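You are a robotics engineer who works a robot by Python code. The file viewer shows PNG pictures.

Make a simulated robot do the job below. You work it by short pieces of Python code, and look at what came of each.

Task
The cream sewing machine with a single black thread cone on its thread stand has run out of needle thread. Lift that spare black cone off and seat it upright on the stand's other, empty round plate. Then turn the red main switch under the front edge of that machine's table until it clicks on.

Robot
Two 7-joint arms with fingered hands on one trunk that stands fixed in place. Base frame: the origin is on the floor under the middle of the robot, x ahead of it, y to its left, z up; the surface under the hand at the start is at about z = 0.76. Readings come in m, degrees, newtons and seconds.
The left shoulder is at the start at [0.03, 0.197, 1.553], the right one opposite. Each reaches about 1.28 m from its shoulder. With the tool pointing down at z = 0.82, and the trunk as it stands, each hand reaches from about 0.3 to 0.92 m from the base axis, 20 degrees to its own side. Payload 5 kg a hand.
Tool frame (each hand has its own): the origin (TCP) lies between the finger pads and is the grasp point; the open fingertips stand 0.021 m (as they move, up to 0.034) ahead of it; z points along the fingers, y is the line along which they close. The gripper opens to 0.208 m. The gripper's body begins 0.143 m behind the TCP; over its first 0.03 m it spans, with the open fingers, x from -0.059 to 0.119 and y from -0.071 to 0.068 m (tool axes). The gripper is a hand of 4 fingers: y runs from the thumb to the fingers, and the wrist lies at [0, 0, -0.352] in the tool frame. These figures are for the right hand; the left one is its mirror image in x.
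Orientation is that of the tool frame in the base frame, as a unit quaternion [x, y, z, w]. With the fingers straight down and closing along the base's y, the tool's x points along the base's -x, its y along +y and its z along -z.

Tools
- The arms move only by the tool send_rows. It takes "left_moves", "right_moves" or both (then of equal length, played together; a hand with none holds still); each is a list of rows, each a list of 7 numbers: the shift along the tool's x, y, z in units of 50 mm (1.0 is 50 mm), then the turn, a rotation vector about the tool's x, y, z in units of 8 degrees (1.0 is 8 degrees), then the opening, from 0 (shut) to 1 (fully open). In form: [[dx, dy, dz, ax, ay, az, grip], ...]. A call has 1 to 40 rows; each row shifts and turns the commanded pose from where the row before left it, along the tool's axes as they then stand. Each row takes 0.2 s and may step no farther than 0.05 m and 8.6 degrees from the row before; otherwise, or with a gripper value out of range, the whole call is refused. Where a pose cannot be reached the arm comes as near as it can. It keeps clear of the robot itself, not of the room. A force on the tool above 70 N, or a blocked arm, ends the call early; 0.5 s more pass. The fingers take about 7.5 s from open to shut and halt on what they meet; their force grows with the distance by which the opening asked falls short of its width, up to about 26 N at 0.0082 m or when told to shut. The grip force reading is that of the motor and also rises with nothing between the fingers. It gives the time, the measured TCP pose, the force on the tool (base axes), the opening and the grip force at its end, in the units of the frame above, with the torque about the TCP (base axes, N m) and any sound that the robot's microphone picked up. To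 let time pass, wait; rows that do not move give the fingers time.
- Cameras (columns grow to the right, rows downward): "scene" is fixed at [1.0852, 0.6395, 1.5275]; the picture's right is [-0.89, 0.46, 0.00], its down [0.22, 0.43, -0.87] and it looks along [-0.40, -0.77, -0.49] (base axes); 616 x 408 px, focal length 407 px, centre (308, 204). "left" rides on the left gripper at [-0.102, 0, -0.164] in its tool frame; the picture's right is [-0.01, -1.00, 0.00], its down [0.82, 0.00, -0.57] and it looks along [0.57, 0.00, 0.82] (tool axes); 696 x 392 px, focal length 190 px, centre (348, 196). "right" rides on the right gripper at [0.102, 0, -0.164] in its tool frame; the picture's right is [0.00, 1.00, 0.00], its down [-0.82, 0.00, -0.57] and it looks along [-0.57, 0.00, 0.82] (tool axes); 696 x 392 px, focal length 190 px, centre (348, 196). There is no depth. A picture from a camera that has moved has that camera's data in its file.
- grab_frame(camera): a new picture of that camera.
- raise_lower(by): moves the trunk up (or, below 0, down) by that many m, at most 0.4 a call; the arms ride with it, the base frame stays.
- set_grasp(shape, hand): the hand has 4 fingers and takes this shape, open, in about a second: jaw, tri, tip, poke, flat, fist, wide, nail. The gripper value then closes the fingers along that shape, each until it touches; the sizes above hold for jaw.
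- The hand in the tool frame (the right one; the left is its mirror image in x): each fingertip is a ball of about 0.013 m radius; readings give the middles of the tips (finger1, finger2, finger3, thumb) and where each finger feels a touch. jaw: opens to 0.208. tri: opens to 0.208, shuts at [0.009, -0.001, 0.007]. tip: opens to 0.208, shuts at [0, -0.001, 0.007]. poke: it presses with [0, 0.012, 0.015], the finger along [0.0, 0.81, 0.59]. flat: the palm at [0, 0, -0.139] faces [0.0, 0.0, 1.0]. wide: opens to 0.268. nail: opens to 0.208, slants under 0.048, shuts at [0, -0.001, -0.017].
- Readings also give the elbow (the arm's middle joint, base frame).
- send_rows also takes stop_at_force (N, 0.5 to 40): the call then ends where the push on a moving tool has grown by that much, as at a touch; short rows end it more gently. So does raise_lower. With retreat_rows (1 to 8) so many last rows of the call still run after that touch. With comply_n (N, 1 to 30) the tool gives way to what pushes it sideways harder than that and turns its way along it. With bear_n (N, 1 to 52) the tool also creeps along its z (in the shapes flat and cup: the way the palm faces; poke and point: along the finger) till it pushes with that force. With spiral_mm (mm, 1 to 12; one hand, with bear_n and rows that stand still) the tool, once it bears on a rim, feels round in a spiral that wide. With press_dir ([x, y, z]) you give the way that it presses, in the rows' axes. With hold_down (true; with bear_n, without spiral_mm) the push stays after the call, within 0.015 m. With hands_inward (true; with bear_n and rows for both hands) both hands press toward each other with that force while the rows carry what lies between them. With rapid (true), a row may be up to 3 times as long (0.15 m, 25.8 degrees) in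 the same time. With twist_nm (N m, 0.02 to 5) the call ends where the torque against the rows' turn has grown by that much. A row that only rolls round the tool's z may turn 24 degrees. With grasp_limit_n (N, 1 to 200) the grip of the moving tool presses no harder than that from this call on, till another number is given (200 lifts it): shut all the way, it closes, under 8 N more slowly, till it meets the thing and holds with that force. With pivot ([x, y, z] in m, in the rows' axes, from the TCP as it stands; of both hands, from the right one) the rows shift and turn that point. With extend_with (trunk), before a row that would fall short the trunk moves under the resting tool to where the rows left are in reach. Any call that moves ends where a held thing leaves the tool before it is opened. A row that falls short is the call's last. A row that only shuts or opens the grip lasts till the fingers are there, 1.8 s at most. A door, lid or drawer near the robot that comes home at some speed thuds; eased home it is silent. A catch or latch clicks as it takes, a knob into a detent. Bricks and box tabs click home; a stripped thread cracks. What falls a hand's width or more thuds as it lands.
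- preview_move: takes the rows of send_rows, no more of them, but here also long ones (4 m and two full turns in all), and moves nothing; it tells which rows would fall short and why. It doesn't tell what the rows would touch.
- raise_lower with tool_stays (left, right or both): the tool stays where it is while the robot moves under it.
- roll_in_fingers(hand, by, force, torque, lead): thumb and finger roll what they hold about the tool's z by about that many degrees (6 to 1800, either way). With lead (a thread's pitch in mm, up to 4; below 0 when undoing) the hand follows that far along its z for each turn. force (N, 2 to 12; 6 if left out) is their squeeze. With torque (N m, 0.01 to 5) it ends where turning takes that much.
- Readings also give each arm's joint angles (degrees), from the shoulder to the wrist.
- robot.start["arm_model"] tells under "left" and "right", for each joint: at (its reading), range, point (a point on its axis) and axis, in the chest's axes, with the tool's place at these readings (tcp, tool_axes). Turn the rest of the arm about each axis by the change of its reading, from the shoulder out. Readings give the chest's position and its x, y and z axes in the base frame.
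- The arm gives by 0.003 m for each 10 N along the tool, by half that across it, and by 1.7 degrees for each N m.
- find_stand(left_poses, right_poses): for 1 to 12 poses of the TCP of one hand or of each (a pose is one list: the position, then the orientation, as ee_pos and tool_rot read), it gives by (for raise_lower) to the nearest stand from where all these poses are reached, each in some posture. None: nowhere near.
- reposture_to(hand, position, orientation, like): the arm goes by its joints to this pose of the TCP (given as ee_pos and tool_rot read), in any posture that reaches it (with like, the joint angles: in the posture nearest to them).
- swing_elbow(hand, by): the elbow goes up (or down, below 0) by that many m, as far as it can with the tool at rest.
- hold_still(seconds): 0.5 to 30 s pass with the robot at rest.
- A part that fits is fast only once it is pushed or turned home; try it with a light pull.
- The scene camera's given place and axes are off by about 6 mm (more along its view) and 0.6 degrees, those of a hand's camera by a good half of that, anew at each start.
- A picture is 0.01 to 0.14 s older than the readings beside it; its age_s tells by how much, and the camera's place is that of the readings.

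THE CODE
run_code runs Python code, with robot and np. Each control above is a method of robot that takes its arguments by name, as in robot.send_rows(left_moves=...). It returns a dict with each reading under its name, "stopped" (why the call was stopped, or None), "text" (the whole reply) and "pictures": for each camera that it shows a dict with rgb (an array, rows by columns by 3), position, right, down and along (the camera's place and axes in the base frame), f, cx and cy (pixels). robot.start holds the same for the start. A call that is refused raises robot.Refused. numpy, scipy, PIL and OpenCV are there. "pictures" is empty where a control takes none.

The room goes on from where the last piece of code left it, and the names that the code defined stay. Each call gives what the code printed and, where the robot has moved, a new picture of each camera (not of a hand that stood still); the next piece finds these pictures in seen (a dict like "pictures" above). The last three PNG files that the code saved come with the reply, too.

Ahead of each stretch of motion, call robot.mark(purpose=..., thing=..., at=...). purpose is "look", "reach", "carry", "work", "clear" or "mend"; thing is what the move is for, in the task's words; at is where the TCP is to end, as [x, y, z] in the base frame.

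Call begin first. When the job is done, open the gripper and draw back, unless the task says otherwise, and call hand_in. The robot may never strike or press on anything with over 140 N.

Request:
begin()

```text
The code runs in /workdir/runs/start0.
time_s: 0.0
left_ee_pos: [0.696, 0.1995, 1.3535]
left_tool_rot: [0.001, 1.0, 0.0, -0.001]
left_contact_force: [0.1, 0.8, -0.3]
left_wrist_torque: [0.02, 0.03, 0.03]
left_grip_width: 0.2076
left_grasp_force: 0.1
left_shape: jaw
left_fingertips: [[-0.0369, 0.1163, 0.0081], [0.0004, 0.1172, 0.0084], [0.0371, 0.117, 0.0079], [-0.0003, -0.1203, 0.0059]]
left_joint angles: [-10.9, 31.7, -8.8, 96.3, -19.0, 54.8, 104.6]
left_elbow: [0.3144, 0.2811, 1.9285]
right_ee_pos: [0.6352, -0.4052, 1.2942]
right_tool_rot: [0.0, 1.0, 0.0, -0.001]
right_contact_force: [0.0, 0.1, 0.0]
right_wrist_torque: [-0.01, 0.01, -0.01]
right_grip_width: 0.2079
right_grasp_force: 0.0
right_shape: jaw
right_fingertips: [[0.0367, 0.1163, 0.0092], [0.0, 0.1163, 0.0087], [-0.0377, 0.1161, 0.009], [0.0002, -0.1188, 0.0055]]
right_joint angles: [25.1, 26.9, 13.1, 102.9, -33.5, 50.7, -82.2]
right_elbow: [0.2618, -0.4292, 1.9003]
trunk travel left (down, up): [-0.405, 0.085]
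chest position: [0.0059, -0.0008, 1.5513]
chest axes: [[1.0, 0.0002, -0.004], [-0.0002, 1.0, 0.0007], [0.004, -0.0007, 1.0]]
at 0 s; pictures: scene, right, left
```

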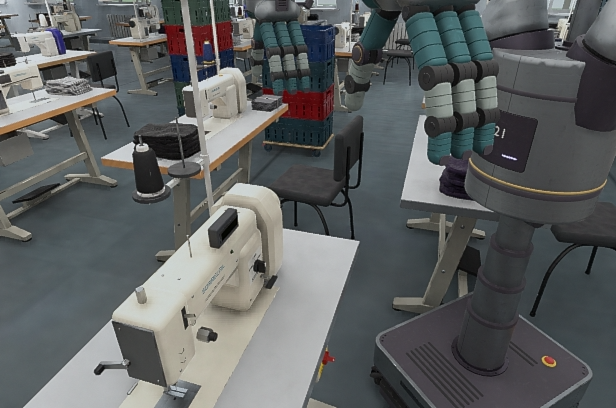

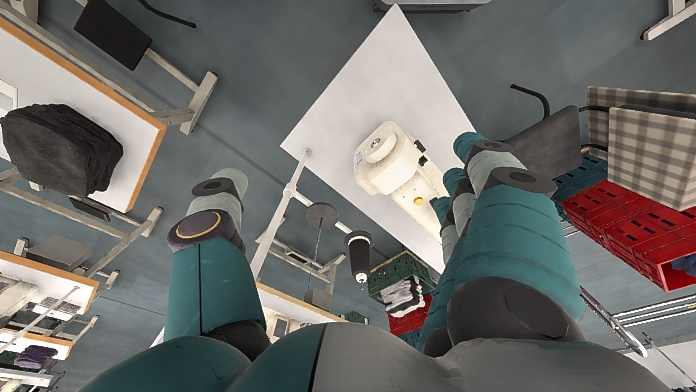

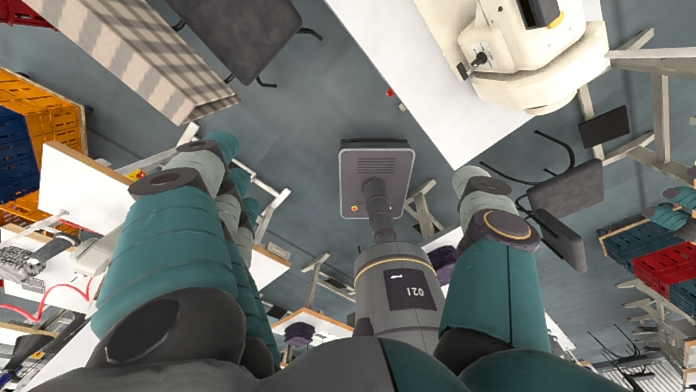

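```python
from PIL import Image
import cv2, json
from scipy.spatial.transform import Rotation as R
S=robot.start
print(S.keys())
for k,p in S['pictures'].items():
    print(k,{a:(np.round(b,4).tolist() if a!='rgb' else b.shape) for a,b in p.items()})
print(json.dumps(S['arm_model'],default=lambda o:o.tolist()))
P0=S['pictures']
def crop(p,box,scale,name):
    im=Image.fromarray(p['rgb']).crop(box); im=im.resize((im.width*scale,im.height*scale),Image.BICUBIC); im.save(name)
crop(P0['scene'],(90,100,380,408),4,'a.png')
crop(P0['right'],(240,90,480,320),5,'b.png')
crop(P0['left'],(330,0,696,200),4,'c.png')
```

```text
dict_keys(['stopped', 'text', 'time_s', 'left_ee_pos', 'left_tool_rot', 'left_contact_force', 'left_wrist_torque', 'left_grip_width', 'left_grasp_force', 'left_shape', 'left_fingertips', 'left_joint angles', 'left_elbow', 'right_ee_pos', 'right_tool_rot', 'right_contact_force', 'right_wrist_torque', 'right_grip_width', 'right_grasp_force', 'right_shape', 'right_fingertips', 'right_joint angles', 'right_elbow', 'trunk travel left (down, up)', 'chest position', 'chest axes', 'pictures', 'arm_model'])
scene {'position': [1.0852, 0.6395, 1.5275], 'right': [-0.8878, 0.4602, 0.0], 'down': [0.2246, 0.4334, -0.8727], 'along': [-0.4016, -0.7749, -0.4882], 'f': 406.7, 'cx': 308.0, 'cy': 204.0, 'age_s': 0.11, 'rgb': (408, 616, 3)}
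right {'position': [0.5334, -0.4042, 1.4584], 'right': [0.0054, 1.0, 0.0008], 'down': [0.8214, -0.0048, 0.5703], 'along': [0.5703, -0.0024, -0.8214], 'f': 189.8, 'cx': 348.0, 'cy': 196.0, 'age_s': 0.114, 'rgb': (392, 696, 3)}
left {'position': [0.7987, 0.1995, 1.5162], 'right': [0.0055, -1.0, -0.0007], 'down': [-0.8201, -0.0049, 0.5722], 'along': [-0.5722, -0.0026, -0.8201], 'f': 189.8, 'cx': 348.0, 'cy': 196.0, 'age_s': 0.115, 'rgb': (392, 696, 3)}
{"left": {"at": [-10.86, 31.74, -8.84, 96.31, -18.95, 54.78, 104.6], "range": [[-129.0, 129.0], [-84.0, 118.0], [-147.0, 147.0], [2.0, 147.0], [-164.0, 164.0], [-115.0, 115.0], [-172.0, 172.0]], "point": [[0.0245, 0.1369, -0.1655], [0.0238, 0.198, 0.0017], [0.0975, 0.2266, 0.1215], [0.3062, 0.2853, 0.3803], [0.4446, 0.2638, 0.3331], [0.6832, 0.2018, 0.1616], [0.6837, 0.2018, 0.0916]], "axis": [[-0.0037, 0.3436, 0.9391], [0.1898, 0.9223, -0.3367], [-0.5133, -0.1991, -0.8348], [0.0589, 0.9623, -0.2657], [-0.7946, 0.2063, 0.571], [0.2519, 0.9678, 0.0009], [-0.0069, 0.0008, 1.0]], "slides": [false, false, false, false, false, false, false], "tcp": [0.6856, 0.2016, -0.1906], "tool_axes": [[-1.0, -0.0002, -0.0069], [-0.0002, 1.0, -0.0008], [0.0069, -0.0008, -1.0]]}, "right": {"at": [25.15, 26.9, 13.08, 102.9, -33.52, 50.73, -82.16], "range": [[-129.0, 129.0], [-84.0, 118.0], [-147.0, 147.0], [2.0, 147.0], [-164.0, 164.0], [-115.0, 115.0], [-172.0, 172.0]], "point": [[0.0245, -0.1348, -0.1653], [0.0238, -0.1957, 0.002], [0.0821, -0.2655, 0.113], [0.2564, -0.4283, 0.352], [0.3909, -0.4339, 0.2913], [0.6225, -0.4024, 0.1028], [0.623, -0.4025, 0.0328]], "axis": [[0.0037, 0.3422, -0.9396], [0.4238, 0.8505, 0.3115], [0.4065, -0.4859, 0.7738], [0.2296, 0.874, 0.4282], [0.7713, 0.105, -0.6278], [-0.1364, 0.9907, -0.0019], [0.0069, -0.001,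 -1.0]], "slides": [false, false, false, false, false, false, false], "tcp": [0.625, -0.4028, -0.2493], "tool_axes": [[-1.0, -0.0001, -0.0069], [-0.0001, 1.0, -0.001], [0.0069, -0.001, -1.0]]}}
at 0 s; pictures: a.png, b.png, c.png
```

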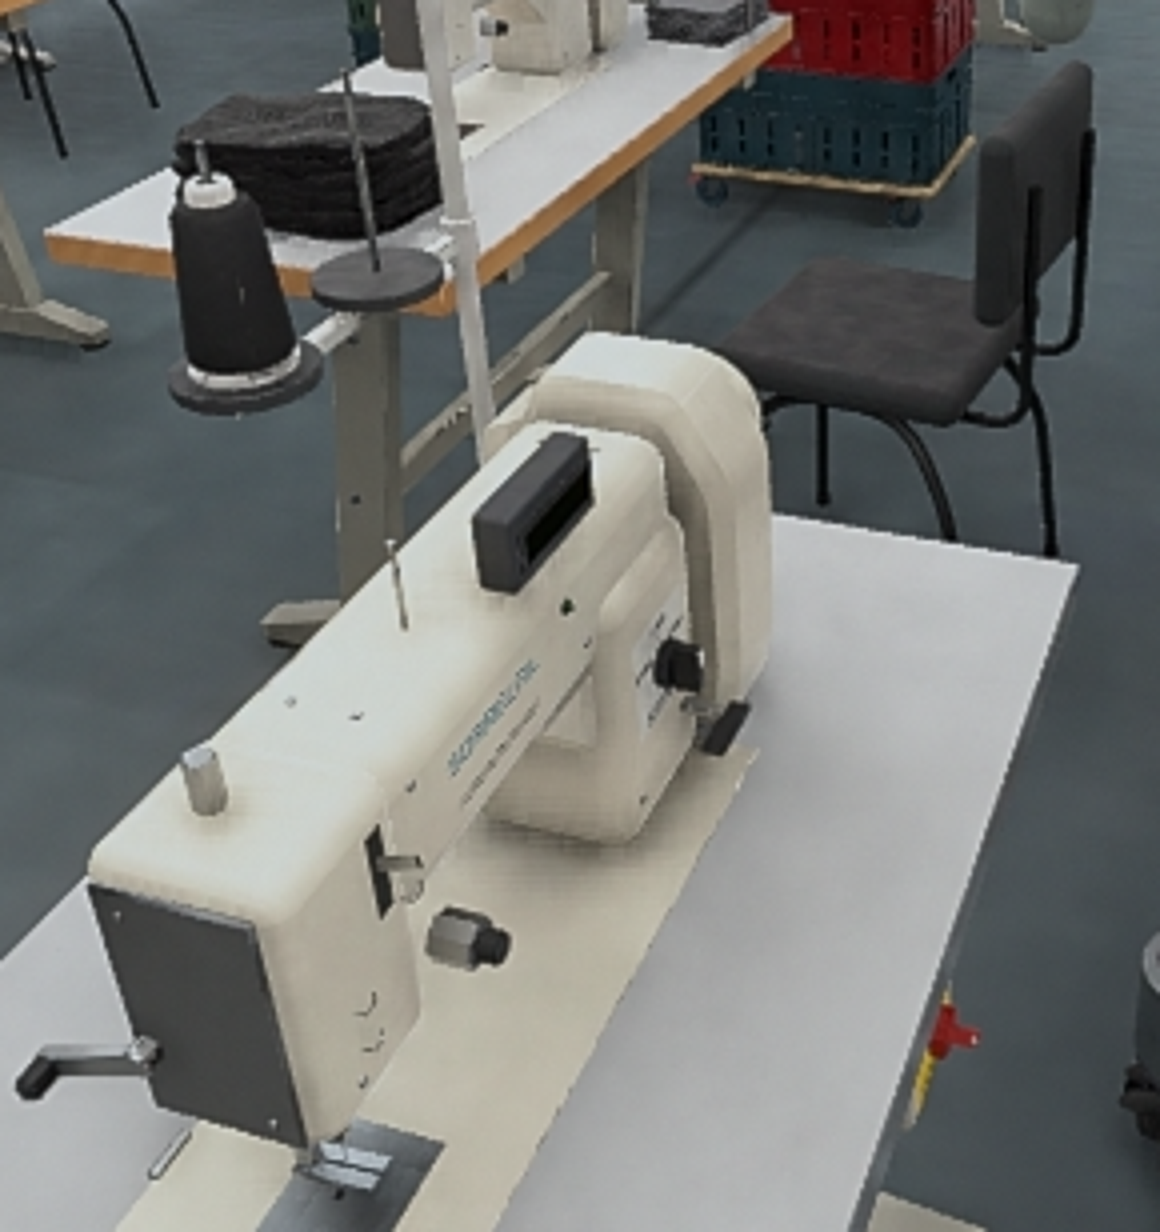

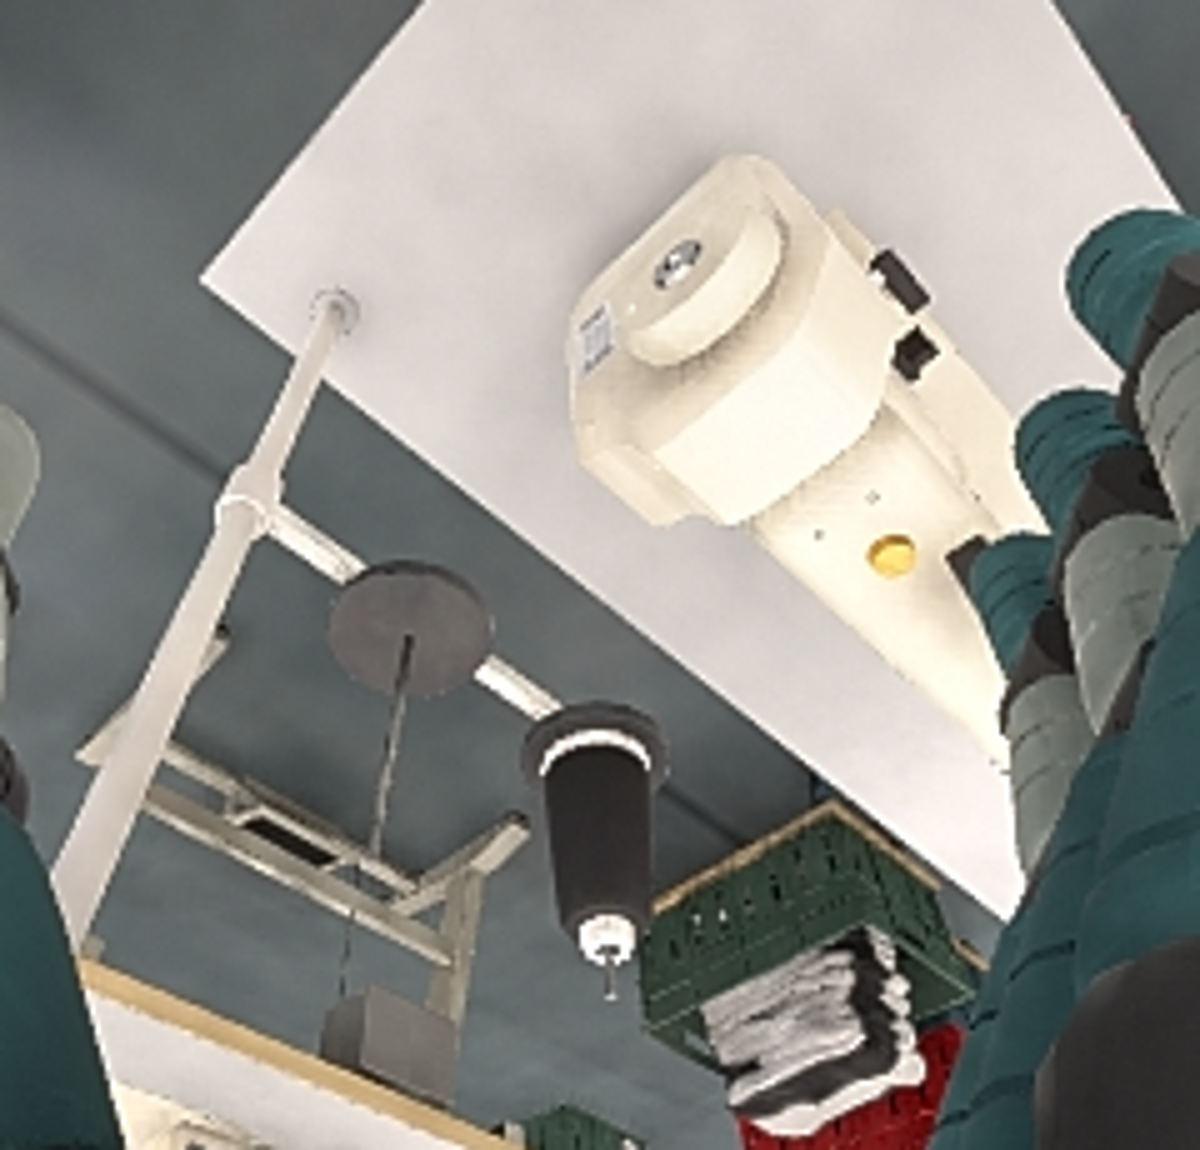

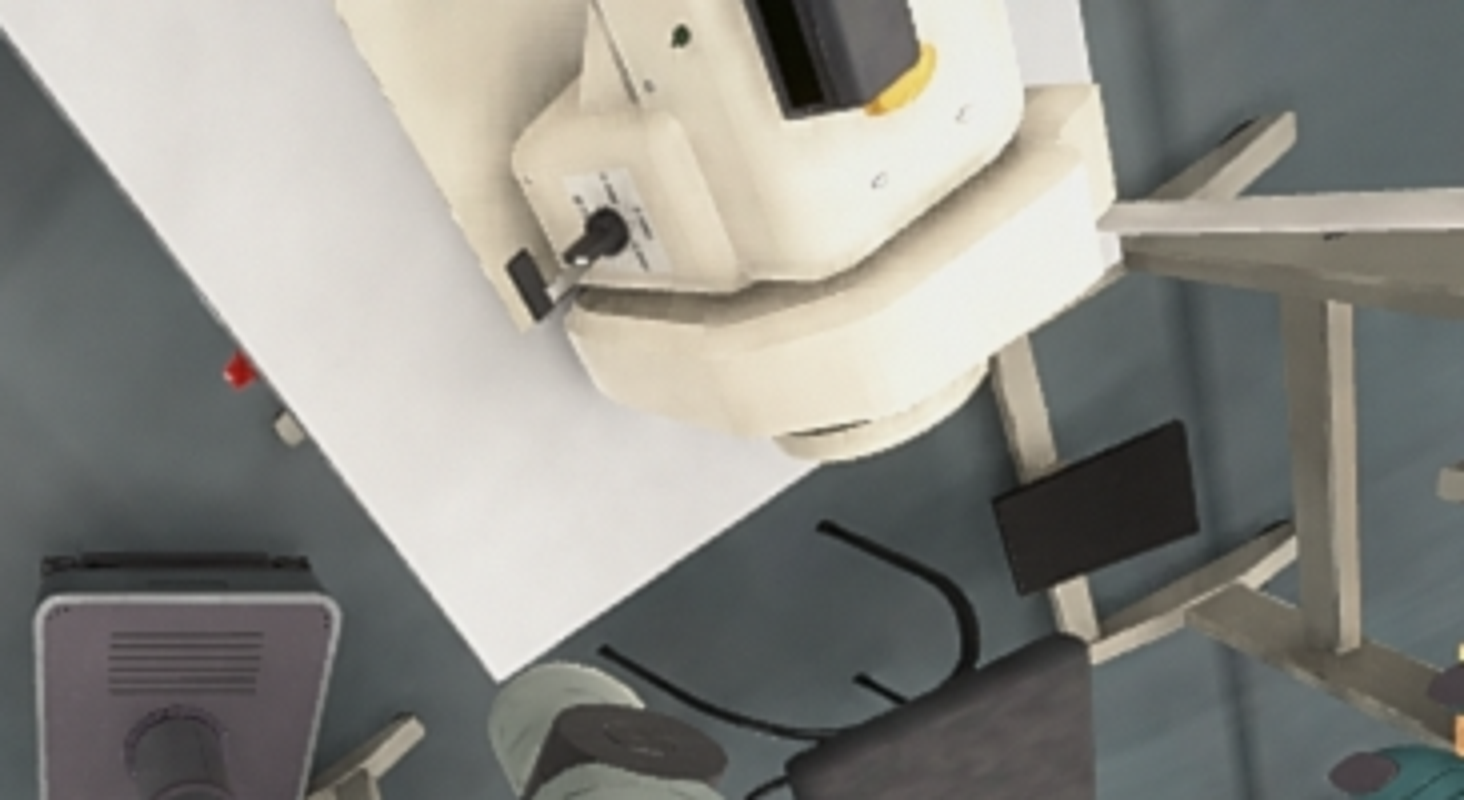

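```python
def ray(p,u,v):
    d=np.array(p['along'])+np.array(p['right'])*(u-p['cx'])/p['f']+np.array(p['down'])*(v-p['cy'])/p['f']
    return np.array(p['position']),d/np.linalg.norm(d)
def tri(*obs):
    A=np.zeros((3,3));b=np.zeros(3);rs=[ray(*o) for o in obs]
    for o,d in rs:
        M=np.eye(3)-np.outer(d,d);A+=M;b+=M@o
    x=np.linalg.solve(A,b)
    return np.round(x,4),[round(float(np.linalg.norm(np.cross(x-o,d))),4) for o,d in rs]
def proj(p,X):
    d=np.array(X)-np.array(p['position']);z=d@np.array(p['along'])
    return np.array([p['cx']+p['f']*(d@np.array(p['right']))/z,p['cy']+p['f']*(d@np.array(p['down']))/z]).T
def onz(p,u,v,z):
    o,d=ray(p,u,v);return np.round(o+d*(z-o[2])/d[2],4)
sc,rc,lc=P0['scene'],P0['right'],P0['left']
print('cone pin tip',tri((sc,140,135.75),(rc,362.2,289.4)))
print('core top',tri((sc,141.75,145.75),(rc,361.6,279)))
print('cone plate',tri((sc,151,192),(rc,359.2,241.5)))
print('empty tip',tri((sc,176.5,118),(rc,315,261.4)))
print('empty base',tri((sc,184.25,167.5),(rc,321.8,217.4)))
print('collar',tri((sc,204.3,155.5),(rc,288.4,192.5)))
print('corner',tri((sc,359.5,241.25),(rc,396,3),(lc,454.7,170.5)))
print('switch',tri((sc,330,358.5),(lc,389.5,93)))
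print('post base',onz(rc,307,152.5,0.76),'back corner',onz(rc,280.2,145.8,0.76))
print('front edge',onz(lc,330,7.5,.76),onz(lc,454.7,170.5,.76),onz(sc,303,408,.76),onz(sc,359.5,241.25,.76))
crop(sc,(120,100,230,215),10,'a.png')
crop(sc,(130,0,330,130),6,'b.png')
crop(sc,(300,335,350,395),16,'c.png')
```

```text
cone pin tip (array([ 1.0138, -0.3702,  1.1936]), [0.0015, 0.0015])
core top (array([ 1.0136, -0.3707,  1.1666]), [0.0032, 0.0032])
cone plate (array([ 1.0128, -0.372 ,  1.038 ]), [0.0058, 0.0058])
empty tip (array([ 0.9046, -0.4823,  1.1895]), [0.0028, 0.0028])
empty base (array([ 0.9035, -0.484 ,  1.0412]), [0.0043, 0.0043])
collar (array([ 0.8226, -0.5695,  1.0317]), [0.005, 0.005])
corner (array([ 0.408 , -0.2793,  0.7551]), [0.0062, 0.0074, 0.0013])
switch (array([0.7077, 0.0371, 0.6822]), [0.0022, 0.0022])
post base [ 0.8127 -0.5636  0.76  ] back corner [ 0.7856 -0.6615  0.76  ]
front edge [0.9304 0.2524 0.76  ] [ 0.412  -0.2759  0.76  ] [0.8547 0.1727 0.76  ] [ 0.4186 -0.275   0.76  ]
at 0 s; pictures: a.png, b.png, c.png
```

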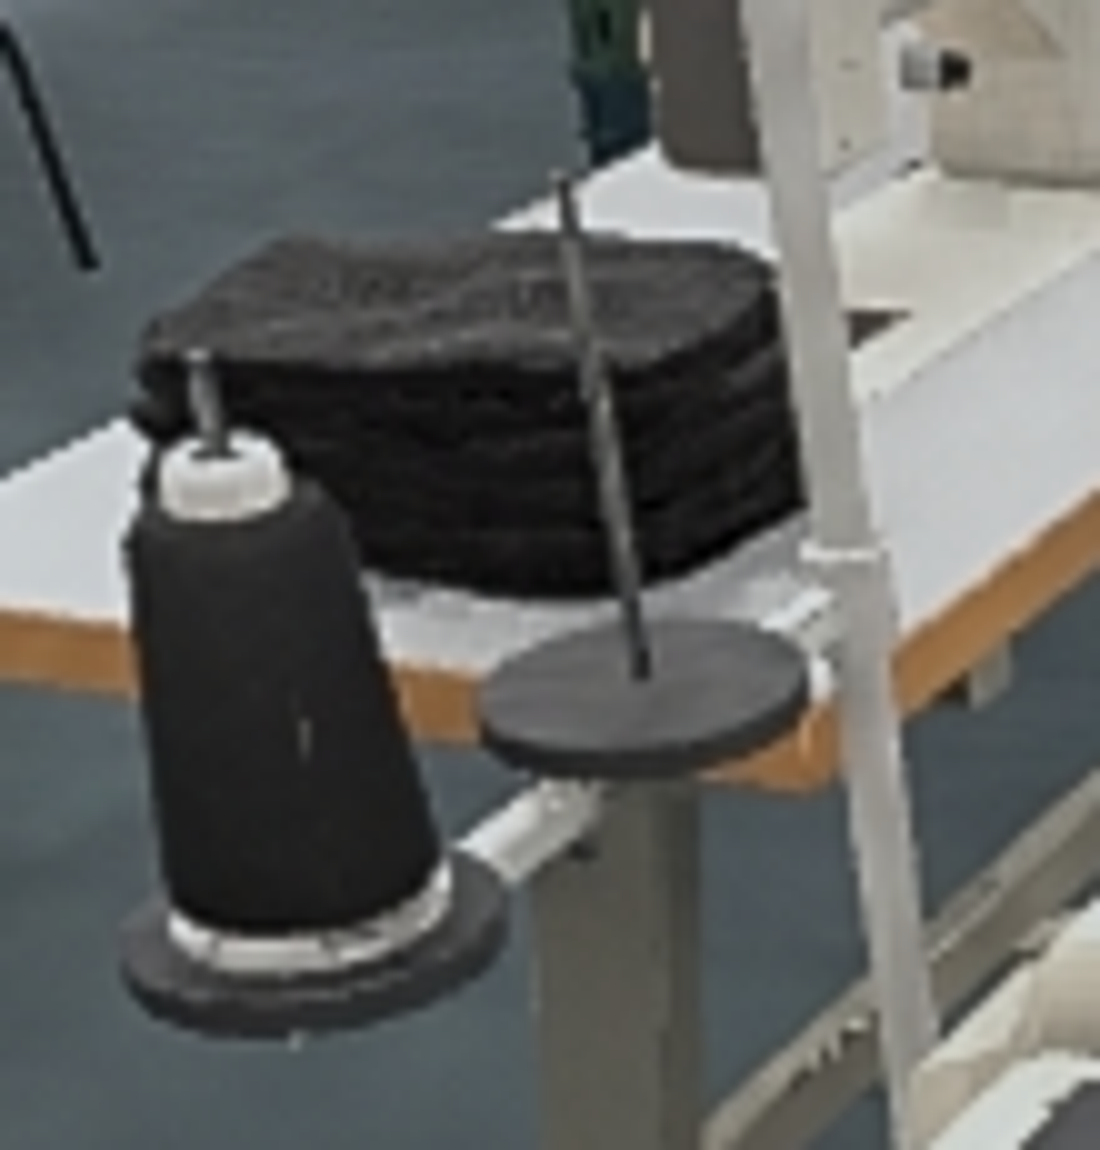

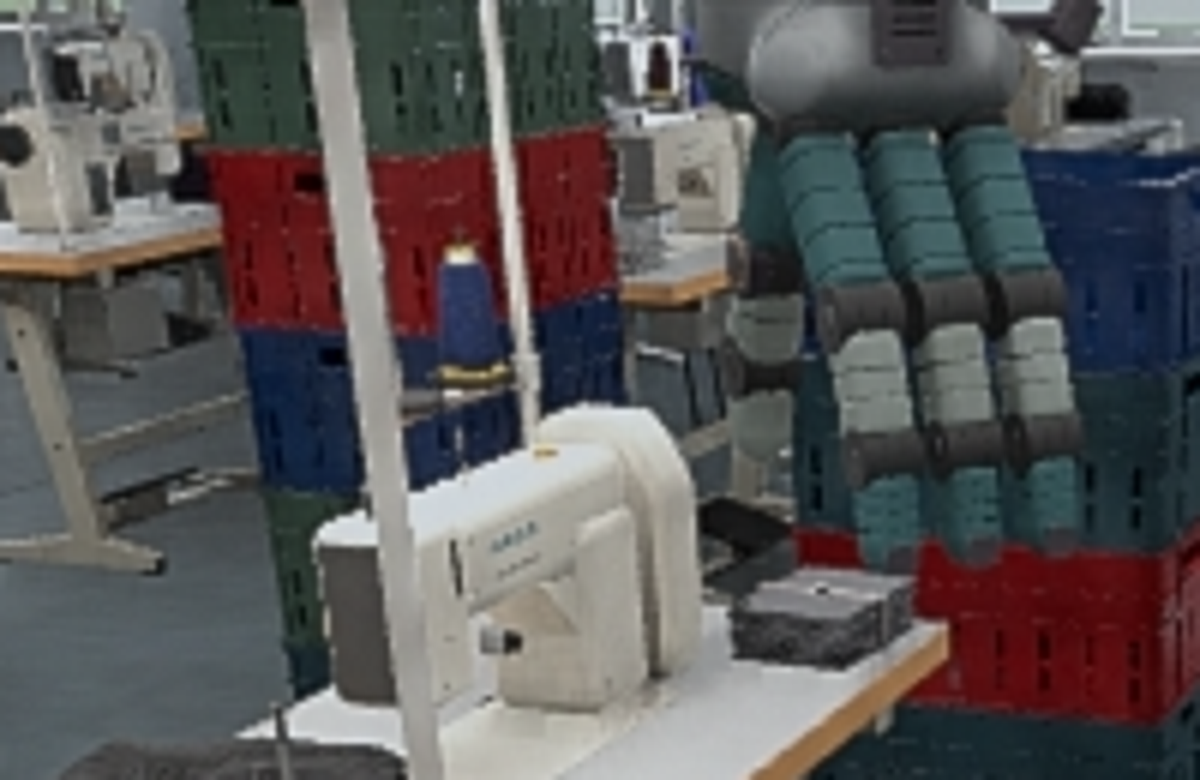

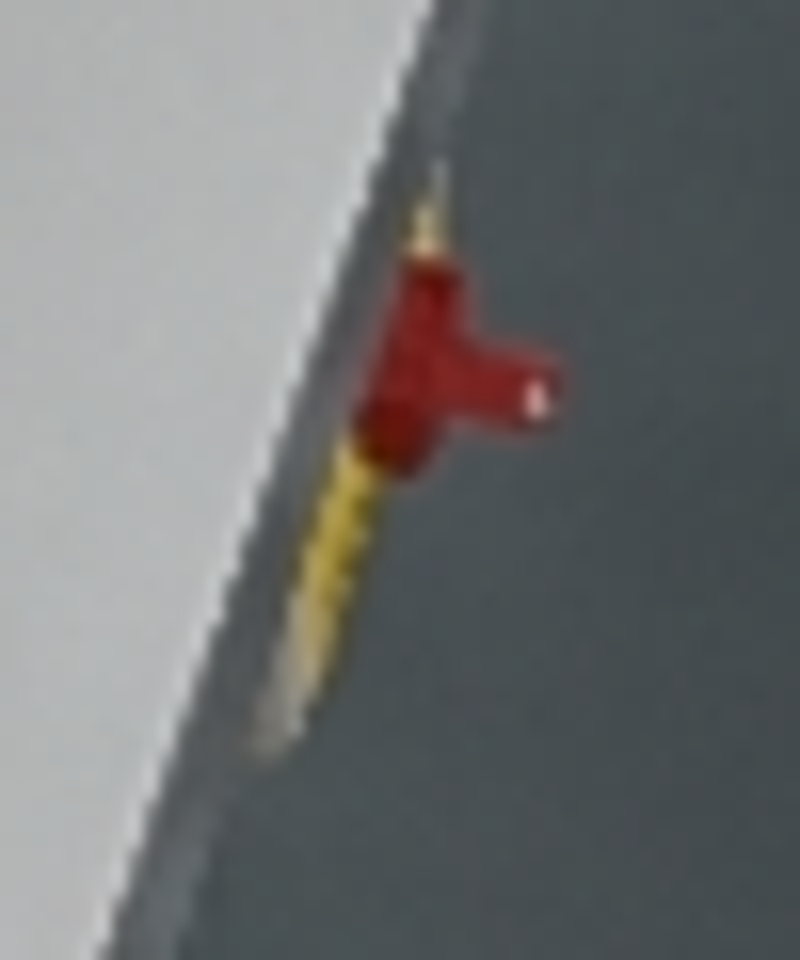

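```python
def A(x,y):return (sc,90+x/4,100+y/4)
def B(x,y):return (rc,240+x/5,90+y/5)
def C(x,y):return (lc,330+x/4,y/4)
print('dial',tri(A(685,667),B(918,352),C(597,240)))
print('lever',tri(A(725,728),B(900,282),C(528,285)))
print('green led',tri(A(567,606),C(681,36)))
print('yellow',tri(B(892,556),C(895,78)))
print('display front right top',tri(A(585,437),C(826,110)))
print('display back right top',tri(A(553,432),C(866,105)))
print('cover top back-left',tri(A(548,375),B(727,525),C(1085,165)))
print('cover top back-right',tri(A(588,335),B(655,455)))
print('cover top front-right',tri(A(695,345),C(885,405)))
for z in [1.2,1.3,1.4,1.45,1.5,1.6]:
    print(z,proj(sc,[0.82,-0.567,z]),proj(rc,[0.82,-0.567,z]),proj(lc,[0.82,-0.567,z]),proj(sc,[1.013,-0.371,z]))
crop(sc,(0,0,200,130),7,'a.png')
crop(rc,(0,230,330,392),5,'b.png')
crop(lc,(0,120,200,392),5,'c.png')
```

```text
dial (array([ 0.8045, -0.1574,  0.8742]), [0.0031, 0.0081, 0.0051])
lever (array([ 0.7786, -0.1544,  0.8128]), [0.0056, 0.0072, 0.0028])
green led (array([ 0.8918, -0.1096,  0.9818]), [0.0004, 0.0004])
yellow (array([ 0.8681, -0.2008,  1.0118]), [0.0043, 0.0043])
display front right top (array([ 0.8579, -0.1418,  1.0647]), [0.0055, 0.0055])
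display back right top (array([ 0.8646, -0.1715,  1.0526]), [0.0095, 0.0095])
cover top back-left (array([ 0.8359, -0.3038,  1.0262]), [0.0016, 0.0048, 0.0035])
cover top back-right (array([ 0.7913, -0.3463,  1.0247]), [0.0044, 0.0044])
cover top front-right (array([ 0.7368, -0.2724,  1.0359]), [0.0084, 0.0084])
1.2 [199.7368309  103.56912929] [266.51668785 240.82927918] [932.23875965  47.70625184] [140.22914318 133.55057828]
1.3 [195.15074062  68.5181867 ] [243.79891188 290.18000886] [1218.87597764   39.91970916] [131.35621969  91.37512982]
1.4 [190.15892471  30.36633137] [203.46108317 377.807481  ] [2057.96762425   17.12565971] [121.49236107  44.48949389]
1.45 [187.49366377   9.99605897] [168.73767455 453.23852475] [3647.93315446  -26.06599053] [116.13546529  19.02669326]
1.5 [184.70505026 -11.31698238] [112.0183173  576.45224388] [47427.29290249 -1215.33881307] [110.46174682  -7.94205283]
1.6 [178.72184959 -57.04587352] [-295.49228618 1461.70376082] [-1495.5633319    113.65785695] [ 98.04434759 -66.96537039]
at 0 s; pictures: a.png, b.png, c.png
```

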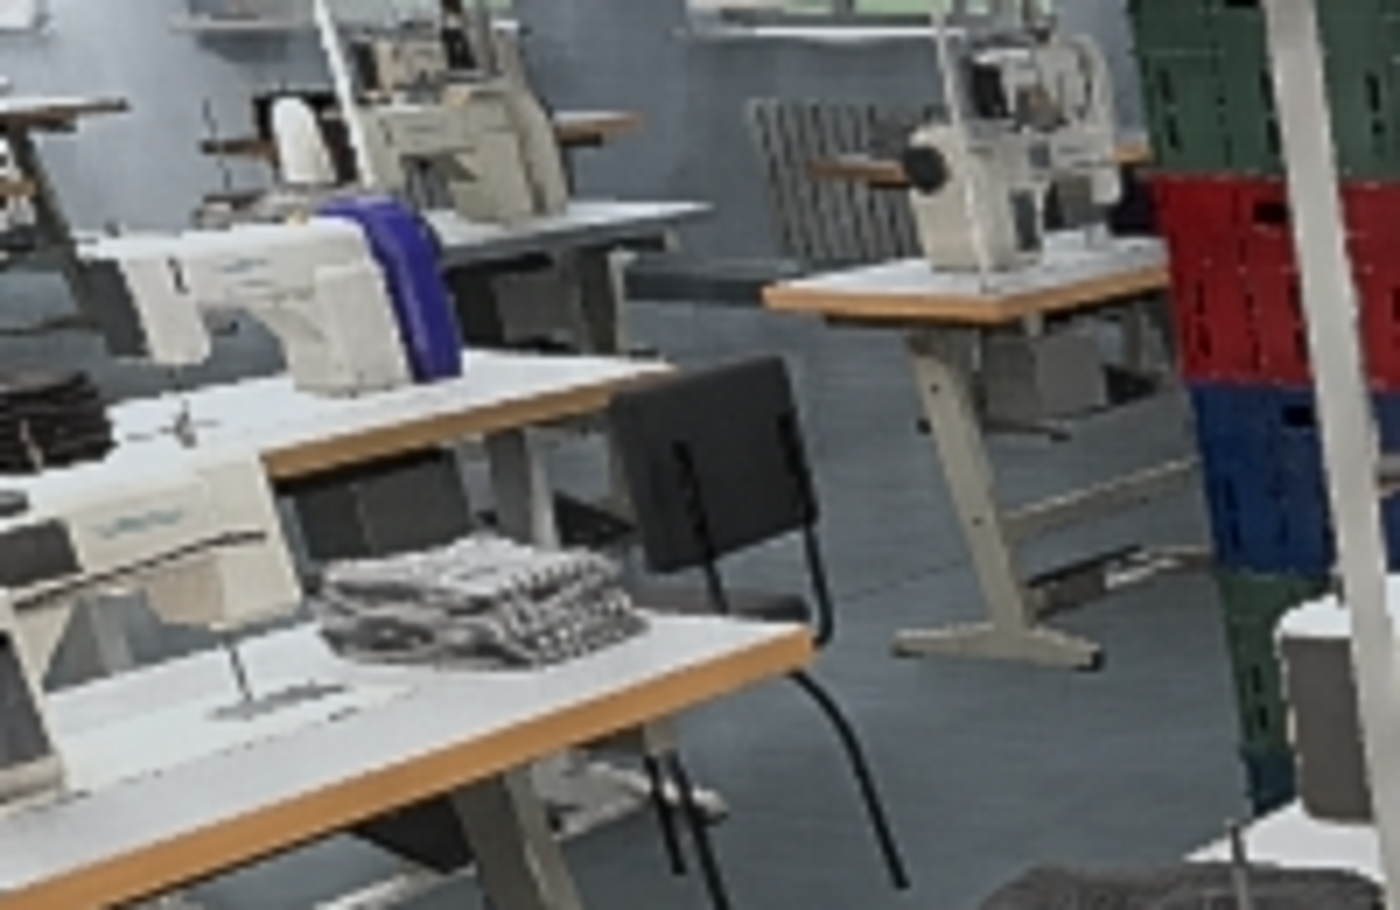

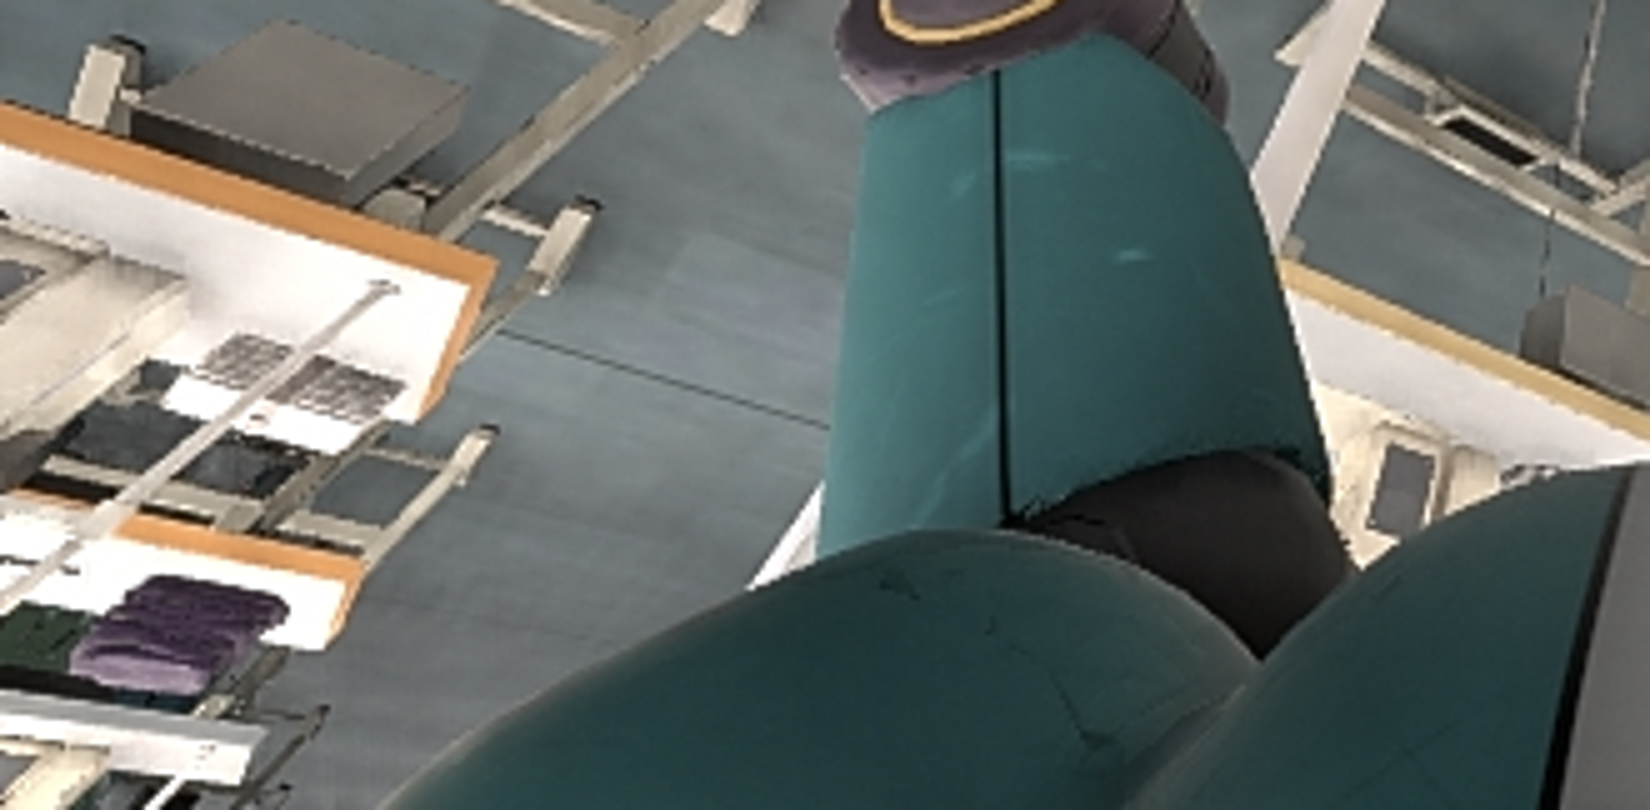

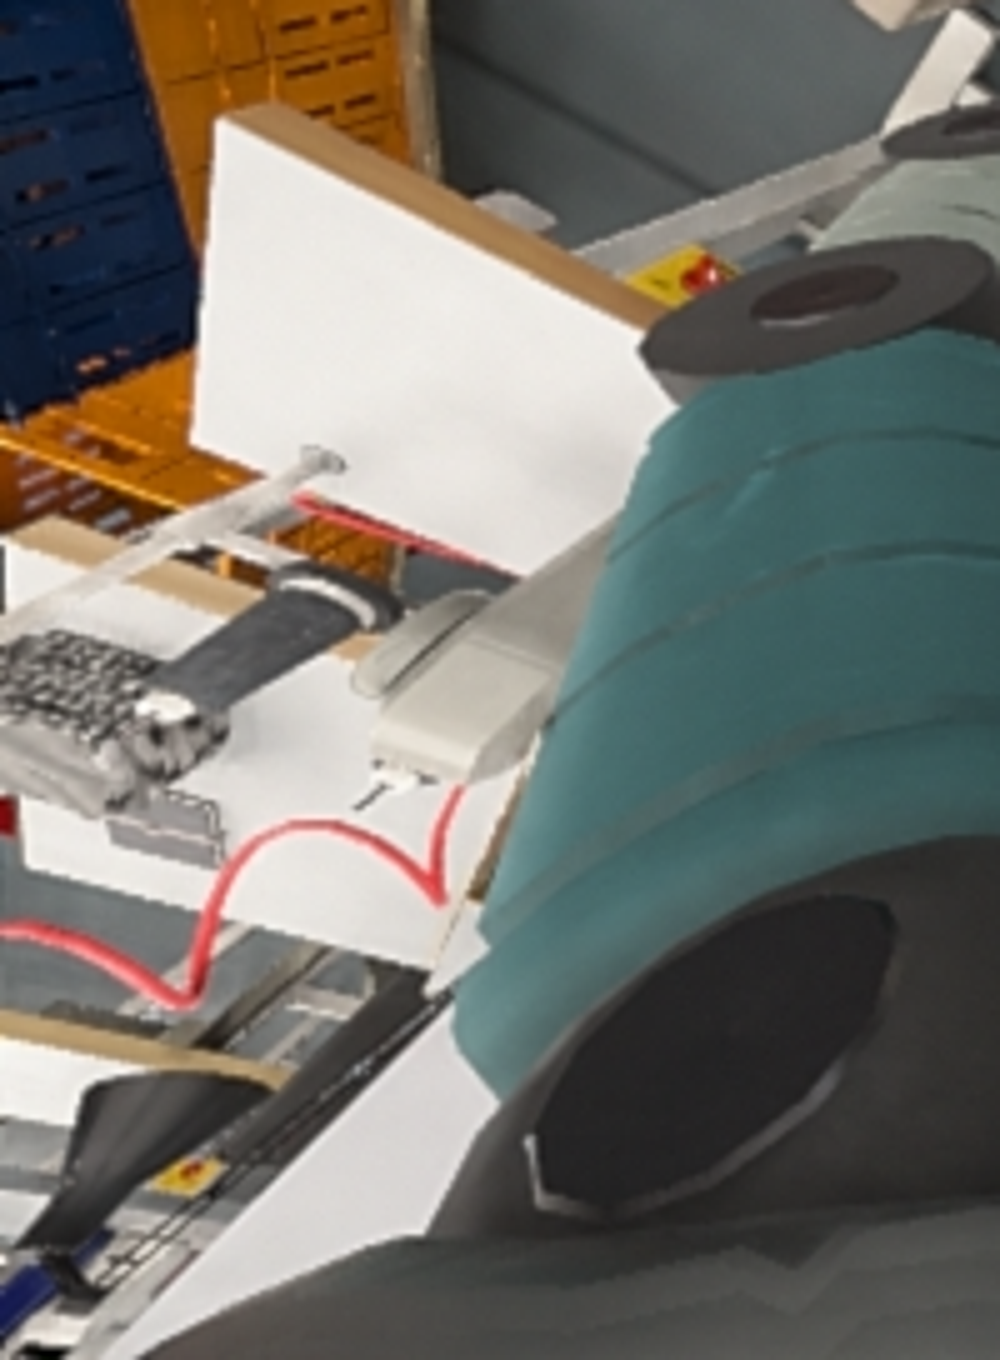

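```python
from scipy.spatial.transform import Slerp
from scipy.optimize import least_squares
from scipy.interpolate import CubicSpline
AM=S['arm_model']
def fk(hand,q,chest=None,axes=None):
    m=AM[hand];Rm=np.eye(3);t=np.zeros(3);pts=[]
    for i in range(7):
        p=np.array(m['point'][i]);a=np.array(m['axis'][i]);a=a/np.linalg.norm(a)
        pts.append(Rm@p+t)
        Ri=R.from_rotvec(a*np.radians(q[i]-m['at'][i])).as_matrix()
        t=t+Rm@(p-Ri@p);Rm=Rm@Ri
    c=np.array(S['chest position'] if chest is None else chest);Ax=np.array(S['chest axes']).T
    return Ax@(Rm@np.array(m['tcp'])+t)+c,Ax@Rm@np.array(m['tool_axes']).T,np.array(pts)@Ax.T+c
def ik(hand,p,Rt,q0,chest=None,w=0.0003):
    rg=np.array(AM[hand]['range'])
    def f(q):
        a,b,_=fk(hand,q,chest)
        return np.r_[(a-p)*3,R.from_matrix(b@Rt.T).as_rotvec(),w*(q-q0)]
    r=least_squares(f,np.clip(q0,rg[:,0]+.1,rg[:,1]-.1),bounds=(rg[:,0],rg[:,1]))
    return r.x,np.linalg.norm(r.fun[:6])
print(fk('right',S['right_joint angles'])[0])
th=np.radians(45.6);e1=np.array([np.cos(th),np.sin(th),0]);e2=np.array([np.sin(th),-np.cos(th),0]);ez=np.array([0,0,1.])
def ori(head,tilt,roll=0):
    h,t=np.radians(head),np.radians(tilt)
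    z=np.array([np.cos(h)*np.cos(t),np.sin(h)*np.cos(t),-np.sin(t)]);y=np.array([np.sin(h),-np.cos(h),0]);x=np.cross(y,z)
    return np.c_[x,y,z]@R.from_euler('z',roll,degrees=True).as_matrix()
def pose(st,h):return np.array(st[h+'_ee_pos']),R.from_quat(st[h+'_tool_rot']).as_matrix()
def rows_from(p,Rm,poses):
    out=[]
    for q,Q,g in poses:
        out.append([*(Rm.T@(q-p)/0.05),*(np.degrees(R.from_matrix(Rm.T@Q).as_rotvec())/8),float(g)]);p,Rm=q,Q
    return [[float(v) for v in r] for r in out]
def bez(pts,s):
    pts=[np.array(p,float) for p in pts]
    while len(pts)>1:pts=[a*(1-s)+b*s for a,b in zip(pts,pts[1:])]
    return pts[0]
def ease(n,a=0.2):
    t=(np.arange(n)+.5)/n;v=np.minimum(1,np.minimum(t,1-t)/a);return np.cumsum(v)/v.sum()
cone=np.array([1.013,-0.371,1.108]);Rg=ori(-44.4,12)
p0,R0=pose(S,'right')
pre=cone-Rg[:,2]*0.11+ez*0.02
for roll0 in (135.6,-224.4):
    print('roll0',roll0,np.round(ori(-44.4,90,roll0),2).tolist())
    q=np.array(S['right_joint angles']);ps=[]
    n=26 if roll0>0 else 36
    for s in ease(n):
        P=bez([p0,[0.78,-0.33,1.30],pre-Rg[:,2]*0.05+ez*0.06,pre],s);Q=ori(-44.4,90-78*s,roll0*(1-s));ps.append((P,Q,0.6))
    for i,(P,Q,g) in enumerate(ps):
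        q,e=ik('right',P,Q,q)
        if i%4==1 or i==n-1:print(np.round(q),round(e,4),np.round(fk('right',q)[2][[3,5]],2).tolist())
    print(robot.preview_move(right_moves=rows_from(p0,R0,ps))['text'])
```

```text
[ 0.63049667 -0.40249064  1.29947065]
roll0 135.6 [[-1.0, -0.0, 0.0], [-0.0, 1.0, -0.0], [-0.0, -0.0, -1.0]]
[ 24.  28.  13. 102. -35.  50. -83.] 0.0 [[0.27, -0.43, 1.9], [0.64, -0.39, 1.65]]
[ 17.  30.  12. 104. -51.  44. -84.] 0.0001 [[0.3, -0.4, 1.9], [0.65, -0.31, 1.63]]
[  6.  37.   6. 104. -77.  42. -81.] 0.0001 [[0.35, -0.34, 1.88], [0.66, -0.22, 1.58]]
[ -3.  48.   1. 102. -99.  48. -81.] 0.0 [[0.41, -0.28, 1.83], [0.67, -0.14, 1.5]]
[ -10.   61.   -7.   96. -113.   57.  -89.] 0.0 [[0.46, -0.2, 1.76], [0.68, -0.08, 1.39]]
[ -14.   75.  -15.   87. -118.   65. -103.] 0.0001 [[0.49, -0.13, 1.67], [0.69, -0.06, 1.27]]
[ -15.   81.  -18.   82. -119.   68. -110.] 0.0 [[0.5, -0.1, 1.62], [0.69, -0.05, 1.22]]
every row is in reach
right fingertips at the last pose, as now bent (base frame): [[0.866, -0.388, 1.188], [0.86, -0.383, 1.152], [0.855, -0.378, 1.115], [1.023, -0.213, 1.153]]
roll0 -224.4 [[-1.0, -0.0, 0.0], [-0.0, 1.0, -0.0], [-0.0, -0.0, -1.0]]
[ 24.  28.  12. 102. -34.  50. -79.] 0.0 [[0.27, -0.43, 1.9], [0.64, -0.4, 1.65]]
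[ 16.  29.   7. 103. -39.  45. -55.] 0.0001 [[0.29, -0.4, 1.91], [0.64, -0.36, 1.64]]
[  1.  32.  -6. 104. -48.  37. -10.] 0.0002 [[0.32, -0.33, 1.91], [0.65, -0.28, 1.62]]
[-17.  40. -23. 104. -58.  28.  39.] 0.0003 [[0.36, -0.24, 1.9], [0.66, -0.21, 1.58]]
[-35.  55. -45. 103. -61.  16.  87.] 0.0004 [[0.38, -0.08, 1.86], [0.67, -0.15, 1.52]]
[-46.  78. -63. 100. -44.   5. 121.] 0.0002 [[0.38, 0.07, 1.73], [0.68, -0.11, 1.45]]
[-50.  99. -73.  95. -21.   3. 147.] 0.0001 [[0.36, 0.15, 1.59], [0.68, -0.07, 1.37]]
[-50. 118. -83.  88.   2.   7. 172.] 0.0001 [[0.33, 0.16, 1.44], [0.69, -0.06, 1.28]]
[-48. 118. -85.  87.  20.   6. 172.] 0.1279 [[0.34, 0.15, 1.44], [0.69, -0.07, 1.29]]
[-48. 118. -85.  87.  22.   5. 172.] 0.1436 [[0.34, 0.15, 1.44], [0.69, -0.07, 1.29]]
right hand would fall short: row 31, 32, 33, 35 (row 31: joint 2, 7 at its end (1 is at the shoulder); short by 0.005 m and 4.0 degrees; another posture of the arm reaches the last pose; with extend_with the robot looks for a place from which the rows are in reach)
right fingertips at the last pose, as now bent (base frame): [[0.866, -0.389, 1.188], [0.86, -0.383, 1.152], [0.855, -0.378, 1.116], [1.022, -0.214, 1.153]]
at 0 s; pictures: scene
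```

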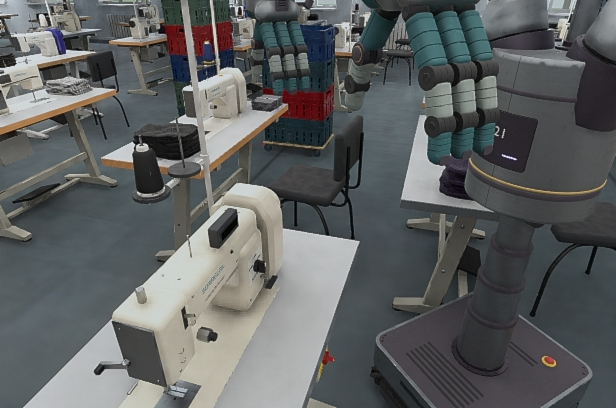

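```python
H=-38;T=12
Rg=ori(H,T);pre=cone-Rg[:,2]*0.10+ez*0.015
ps=[]
for i,s in enumerate(ease(24)):
    P=bez([p0,[0.78,-0.35,1.30],pre-Rg[:,2]*0.04+ez*0.06,pre],s);Q=ori(H,90-(90-T)*s,(180+H)*(1-s));ps.append((P,Q,max(0.55,1-0.027*(i+1))))
hb=np.array([[x,y,z] for x in(-.063,.063) for y,z in((-.135,0.02),(.13,0.02),(-.13,-.06),(.13,-.06),(-.08,-.16),(.08,-.16),(-.07,-.22),(.07,-.22),(-.05,-.4),(.05,-.4))]+[[.125,0,-.16]])
allp=np.vstack([hb@Q.T+P for P,Q,g in ps])
print('min z',allp[:,2].min(),'post',np.linalg.norm(allp[:,:2]-[0.82,-0.567],axis=1).min(),'pin',np.linalg.norm(allp[allp[:,2]<1.22,:2]-[0.904,-0.483],axis=1).min(),'max y',allp[:,1].max())
rows=rows_from(p0,R0,ps);print(np.round(rows[0],3))
pv=robot.preview_move(right_moves=rows)['text'];print(pv)
def show(st,h):
    print('stopped:',st['stopped'],'t',st['time_s'])
    for k in st:
        if k.startswith(h) or k.startswith('chest p') or 'sound' in k:print(' ',k,st[k])
if pv.startswith('every') and allp[:,2].min()>1.065:
    robot.mark(purpose='reach',thing='spare black thread cone',at=cone.tolist())
    st=robot.send_rows(right_moves=rows);print(st['text'])
```

```text
min z 1.0701976812979972 post 0.07212770711549218 pin 0.05447903469634168 max y -0.014085009602689713
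[-0.047  0.018 -0.002  0.033 -0.056 -0.096  0.973]
every row is in reach
right fingertips at the last pose, as now bent (base frame): [[0.876, -0.411, 1.181], [0.87, -0.406, 1.145], [0.864, -0.401, 1.109], [1.013, -0.219, 1.146]]
time_s: 5.9
left_ee_pos: [0.6969, 0.2013, 1.3541]
left_tool_rot: [0.001, 1.0, 0.0, -0.001]
left_contact_force: [-1.0, -0.1, 0.1]
left_wrist_torque: [0.0, -0.02, 0.02]
left_grip_width: 0.2076
left_grasp_force: 0.1
left_shape: jaw
left_fingertips: [[-0.0369, 0.1163, 0.0081], [0.0004, 0.1172, 0.0084], [0.0371, 0.117, 0.0079], [-0.0003, -0.1203, 0.0059]]
left_joint angles: [-10.9, 31.7, -8.9, 96.4, -19.0, 54.8, 104.6]
left_elbow: [0.3156, 0.2837, 1.9308]
right_ee_pos: [0.936, -0.309, 1.1462]
right_tool_rot: [0.736, -0.253, 0.594, 0.203]
right_contact_force: [0.4, -0.3, 0.2]
right_wrist_torque: [0.01, -0.01, 0.01]
right_grip_width: 0.1141
right_grasp_force: 0.1
right_shape: jaw
right_fingertips: [[0.0367, 0.0707, 0.0079], [0.0001, 0.0699, 0.0076], [-0.0365, 0.0686, 0.0087], [0.0001, -0.0718, 0.006]]
right_joint angles: [-13.7, 78.6, -20.3, 89.6, -129.7, 67.5, -101.9]
right_elbow: [0.4961, -0.1243, 1.6396]
right joints allow a turn about the tool's z of: [310.0, -100.0]
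trunk travel left (down, up): [-0.405, 0.085]
chest position: [0.0071, 0.0012, 1.5514]
chest axes: [[1.0, 0.0, -0.0047], [0.0, 1.0, -0.0004], [0.0047, 0.0004, 1.0]]
at 6 s; pictures: scene, right
```

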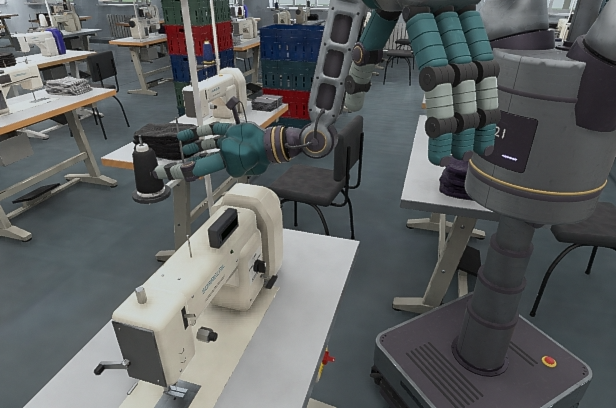

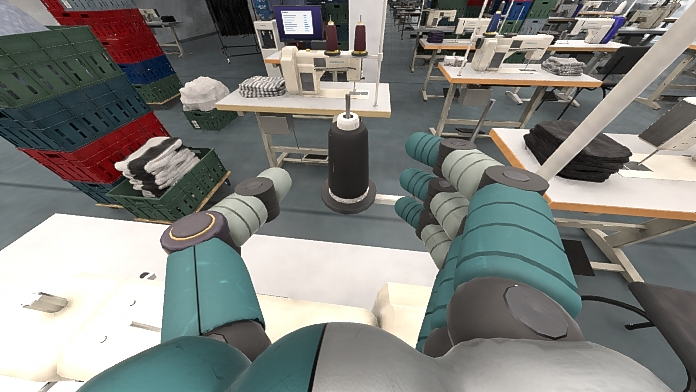

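```python
r1=seen['right'];s1=seen['scene'];st1=st
print({a:(np.round(b,4).tolist() if a!='rgb' else b.shape) for a,b in r1.items()})
crop(r1,(305,80,395,225),9,'a.png')
crop(r1,(440,80,540,170),10,'b.png')
crop(rc,(295,195,385,300),12,'c.png')
for X in ([1.013,-0.371,1.19],[1.013,-0.371,1.04],[0.904,-0.483,1.19],[0.904,-0.483,1.04]):print(proj(r1,X))
```

```text
{'position': [0.8242, -0.2254, 1.2824], 'right': [-0.613, -0.79, -0.0068], 'down': [-0.5749, 0.452, -0.6821], 'along': [0.5419, -0.4142, -0.7312], 'f': 189.8, 'cx': 348.0, 'cy': 196.0, 'age_s': 0.123, 'rgb': (392, 696, 3)}
[347.93231945 104.20390506]
[348.523794   190.96752984]
[483.44456621 109.36030337]
[438.63202892 197.75702143]
at 6 s; pictures: a.png, b.png, c.png
```

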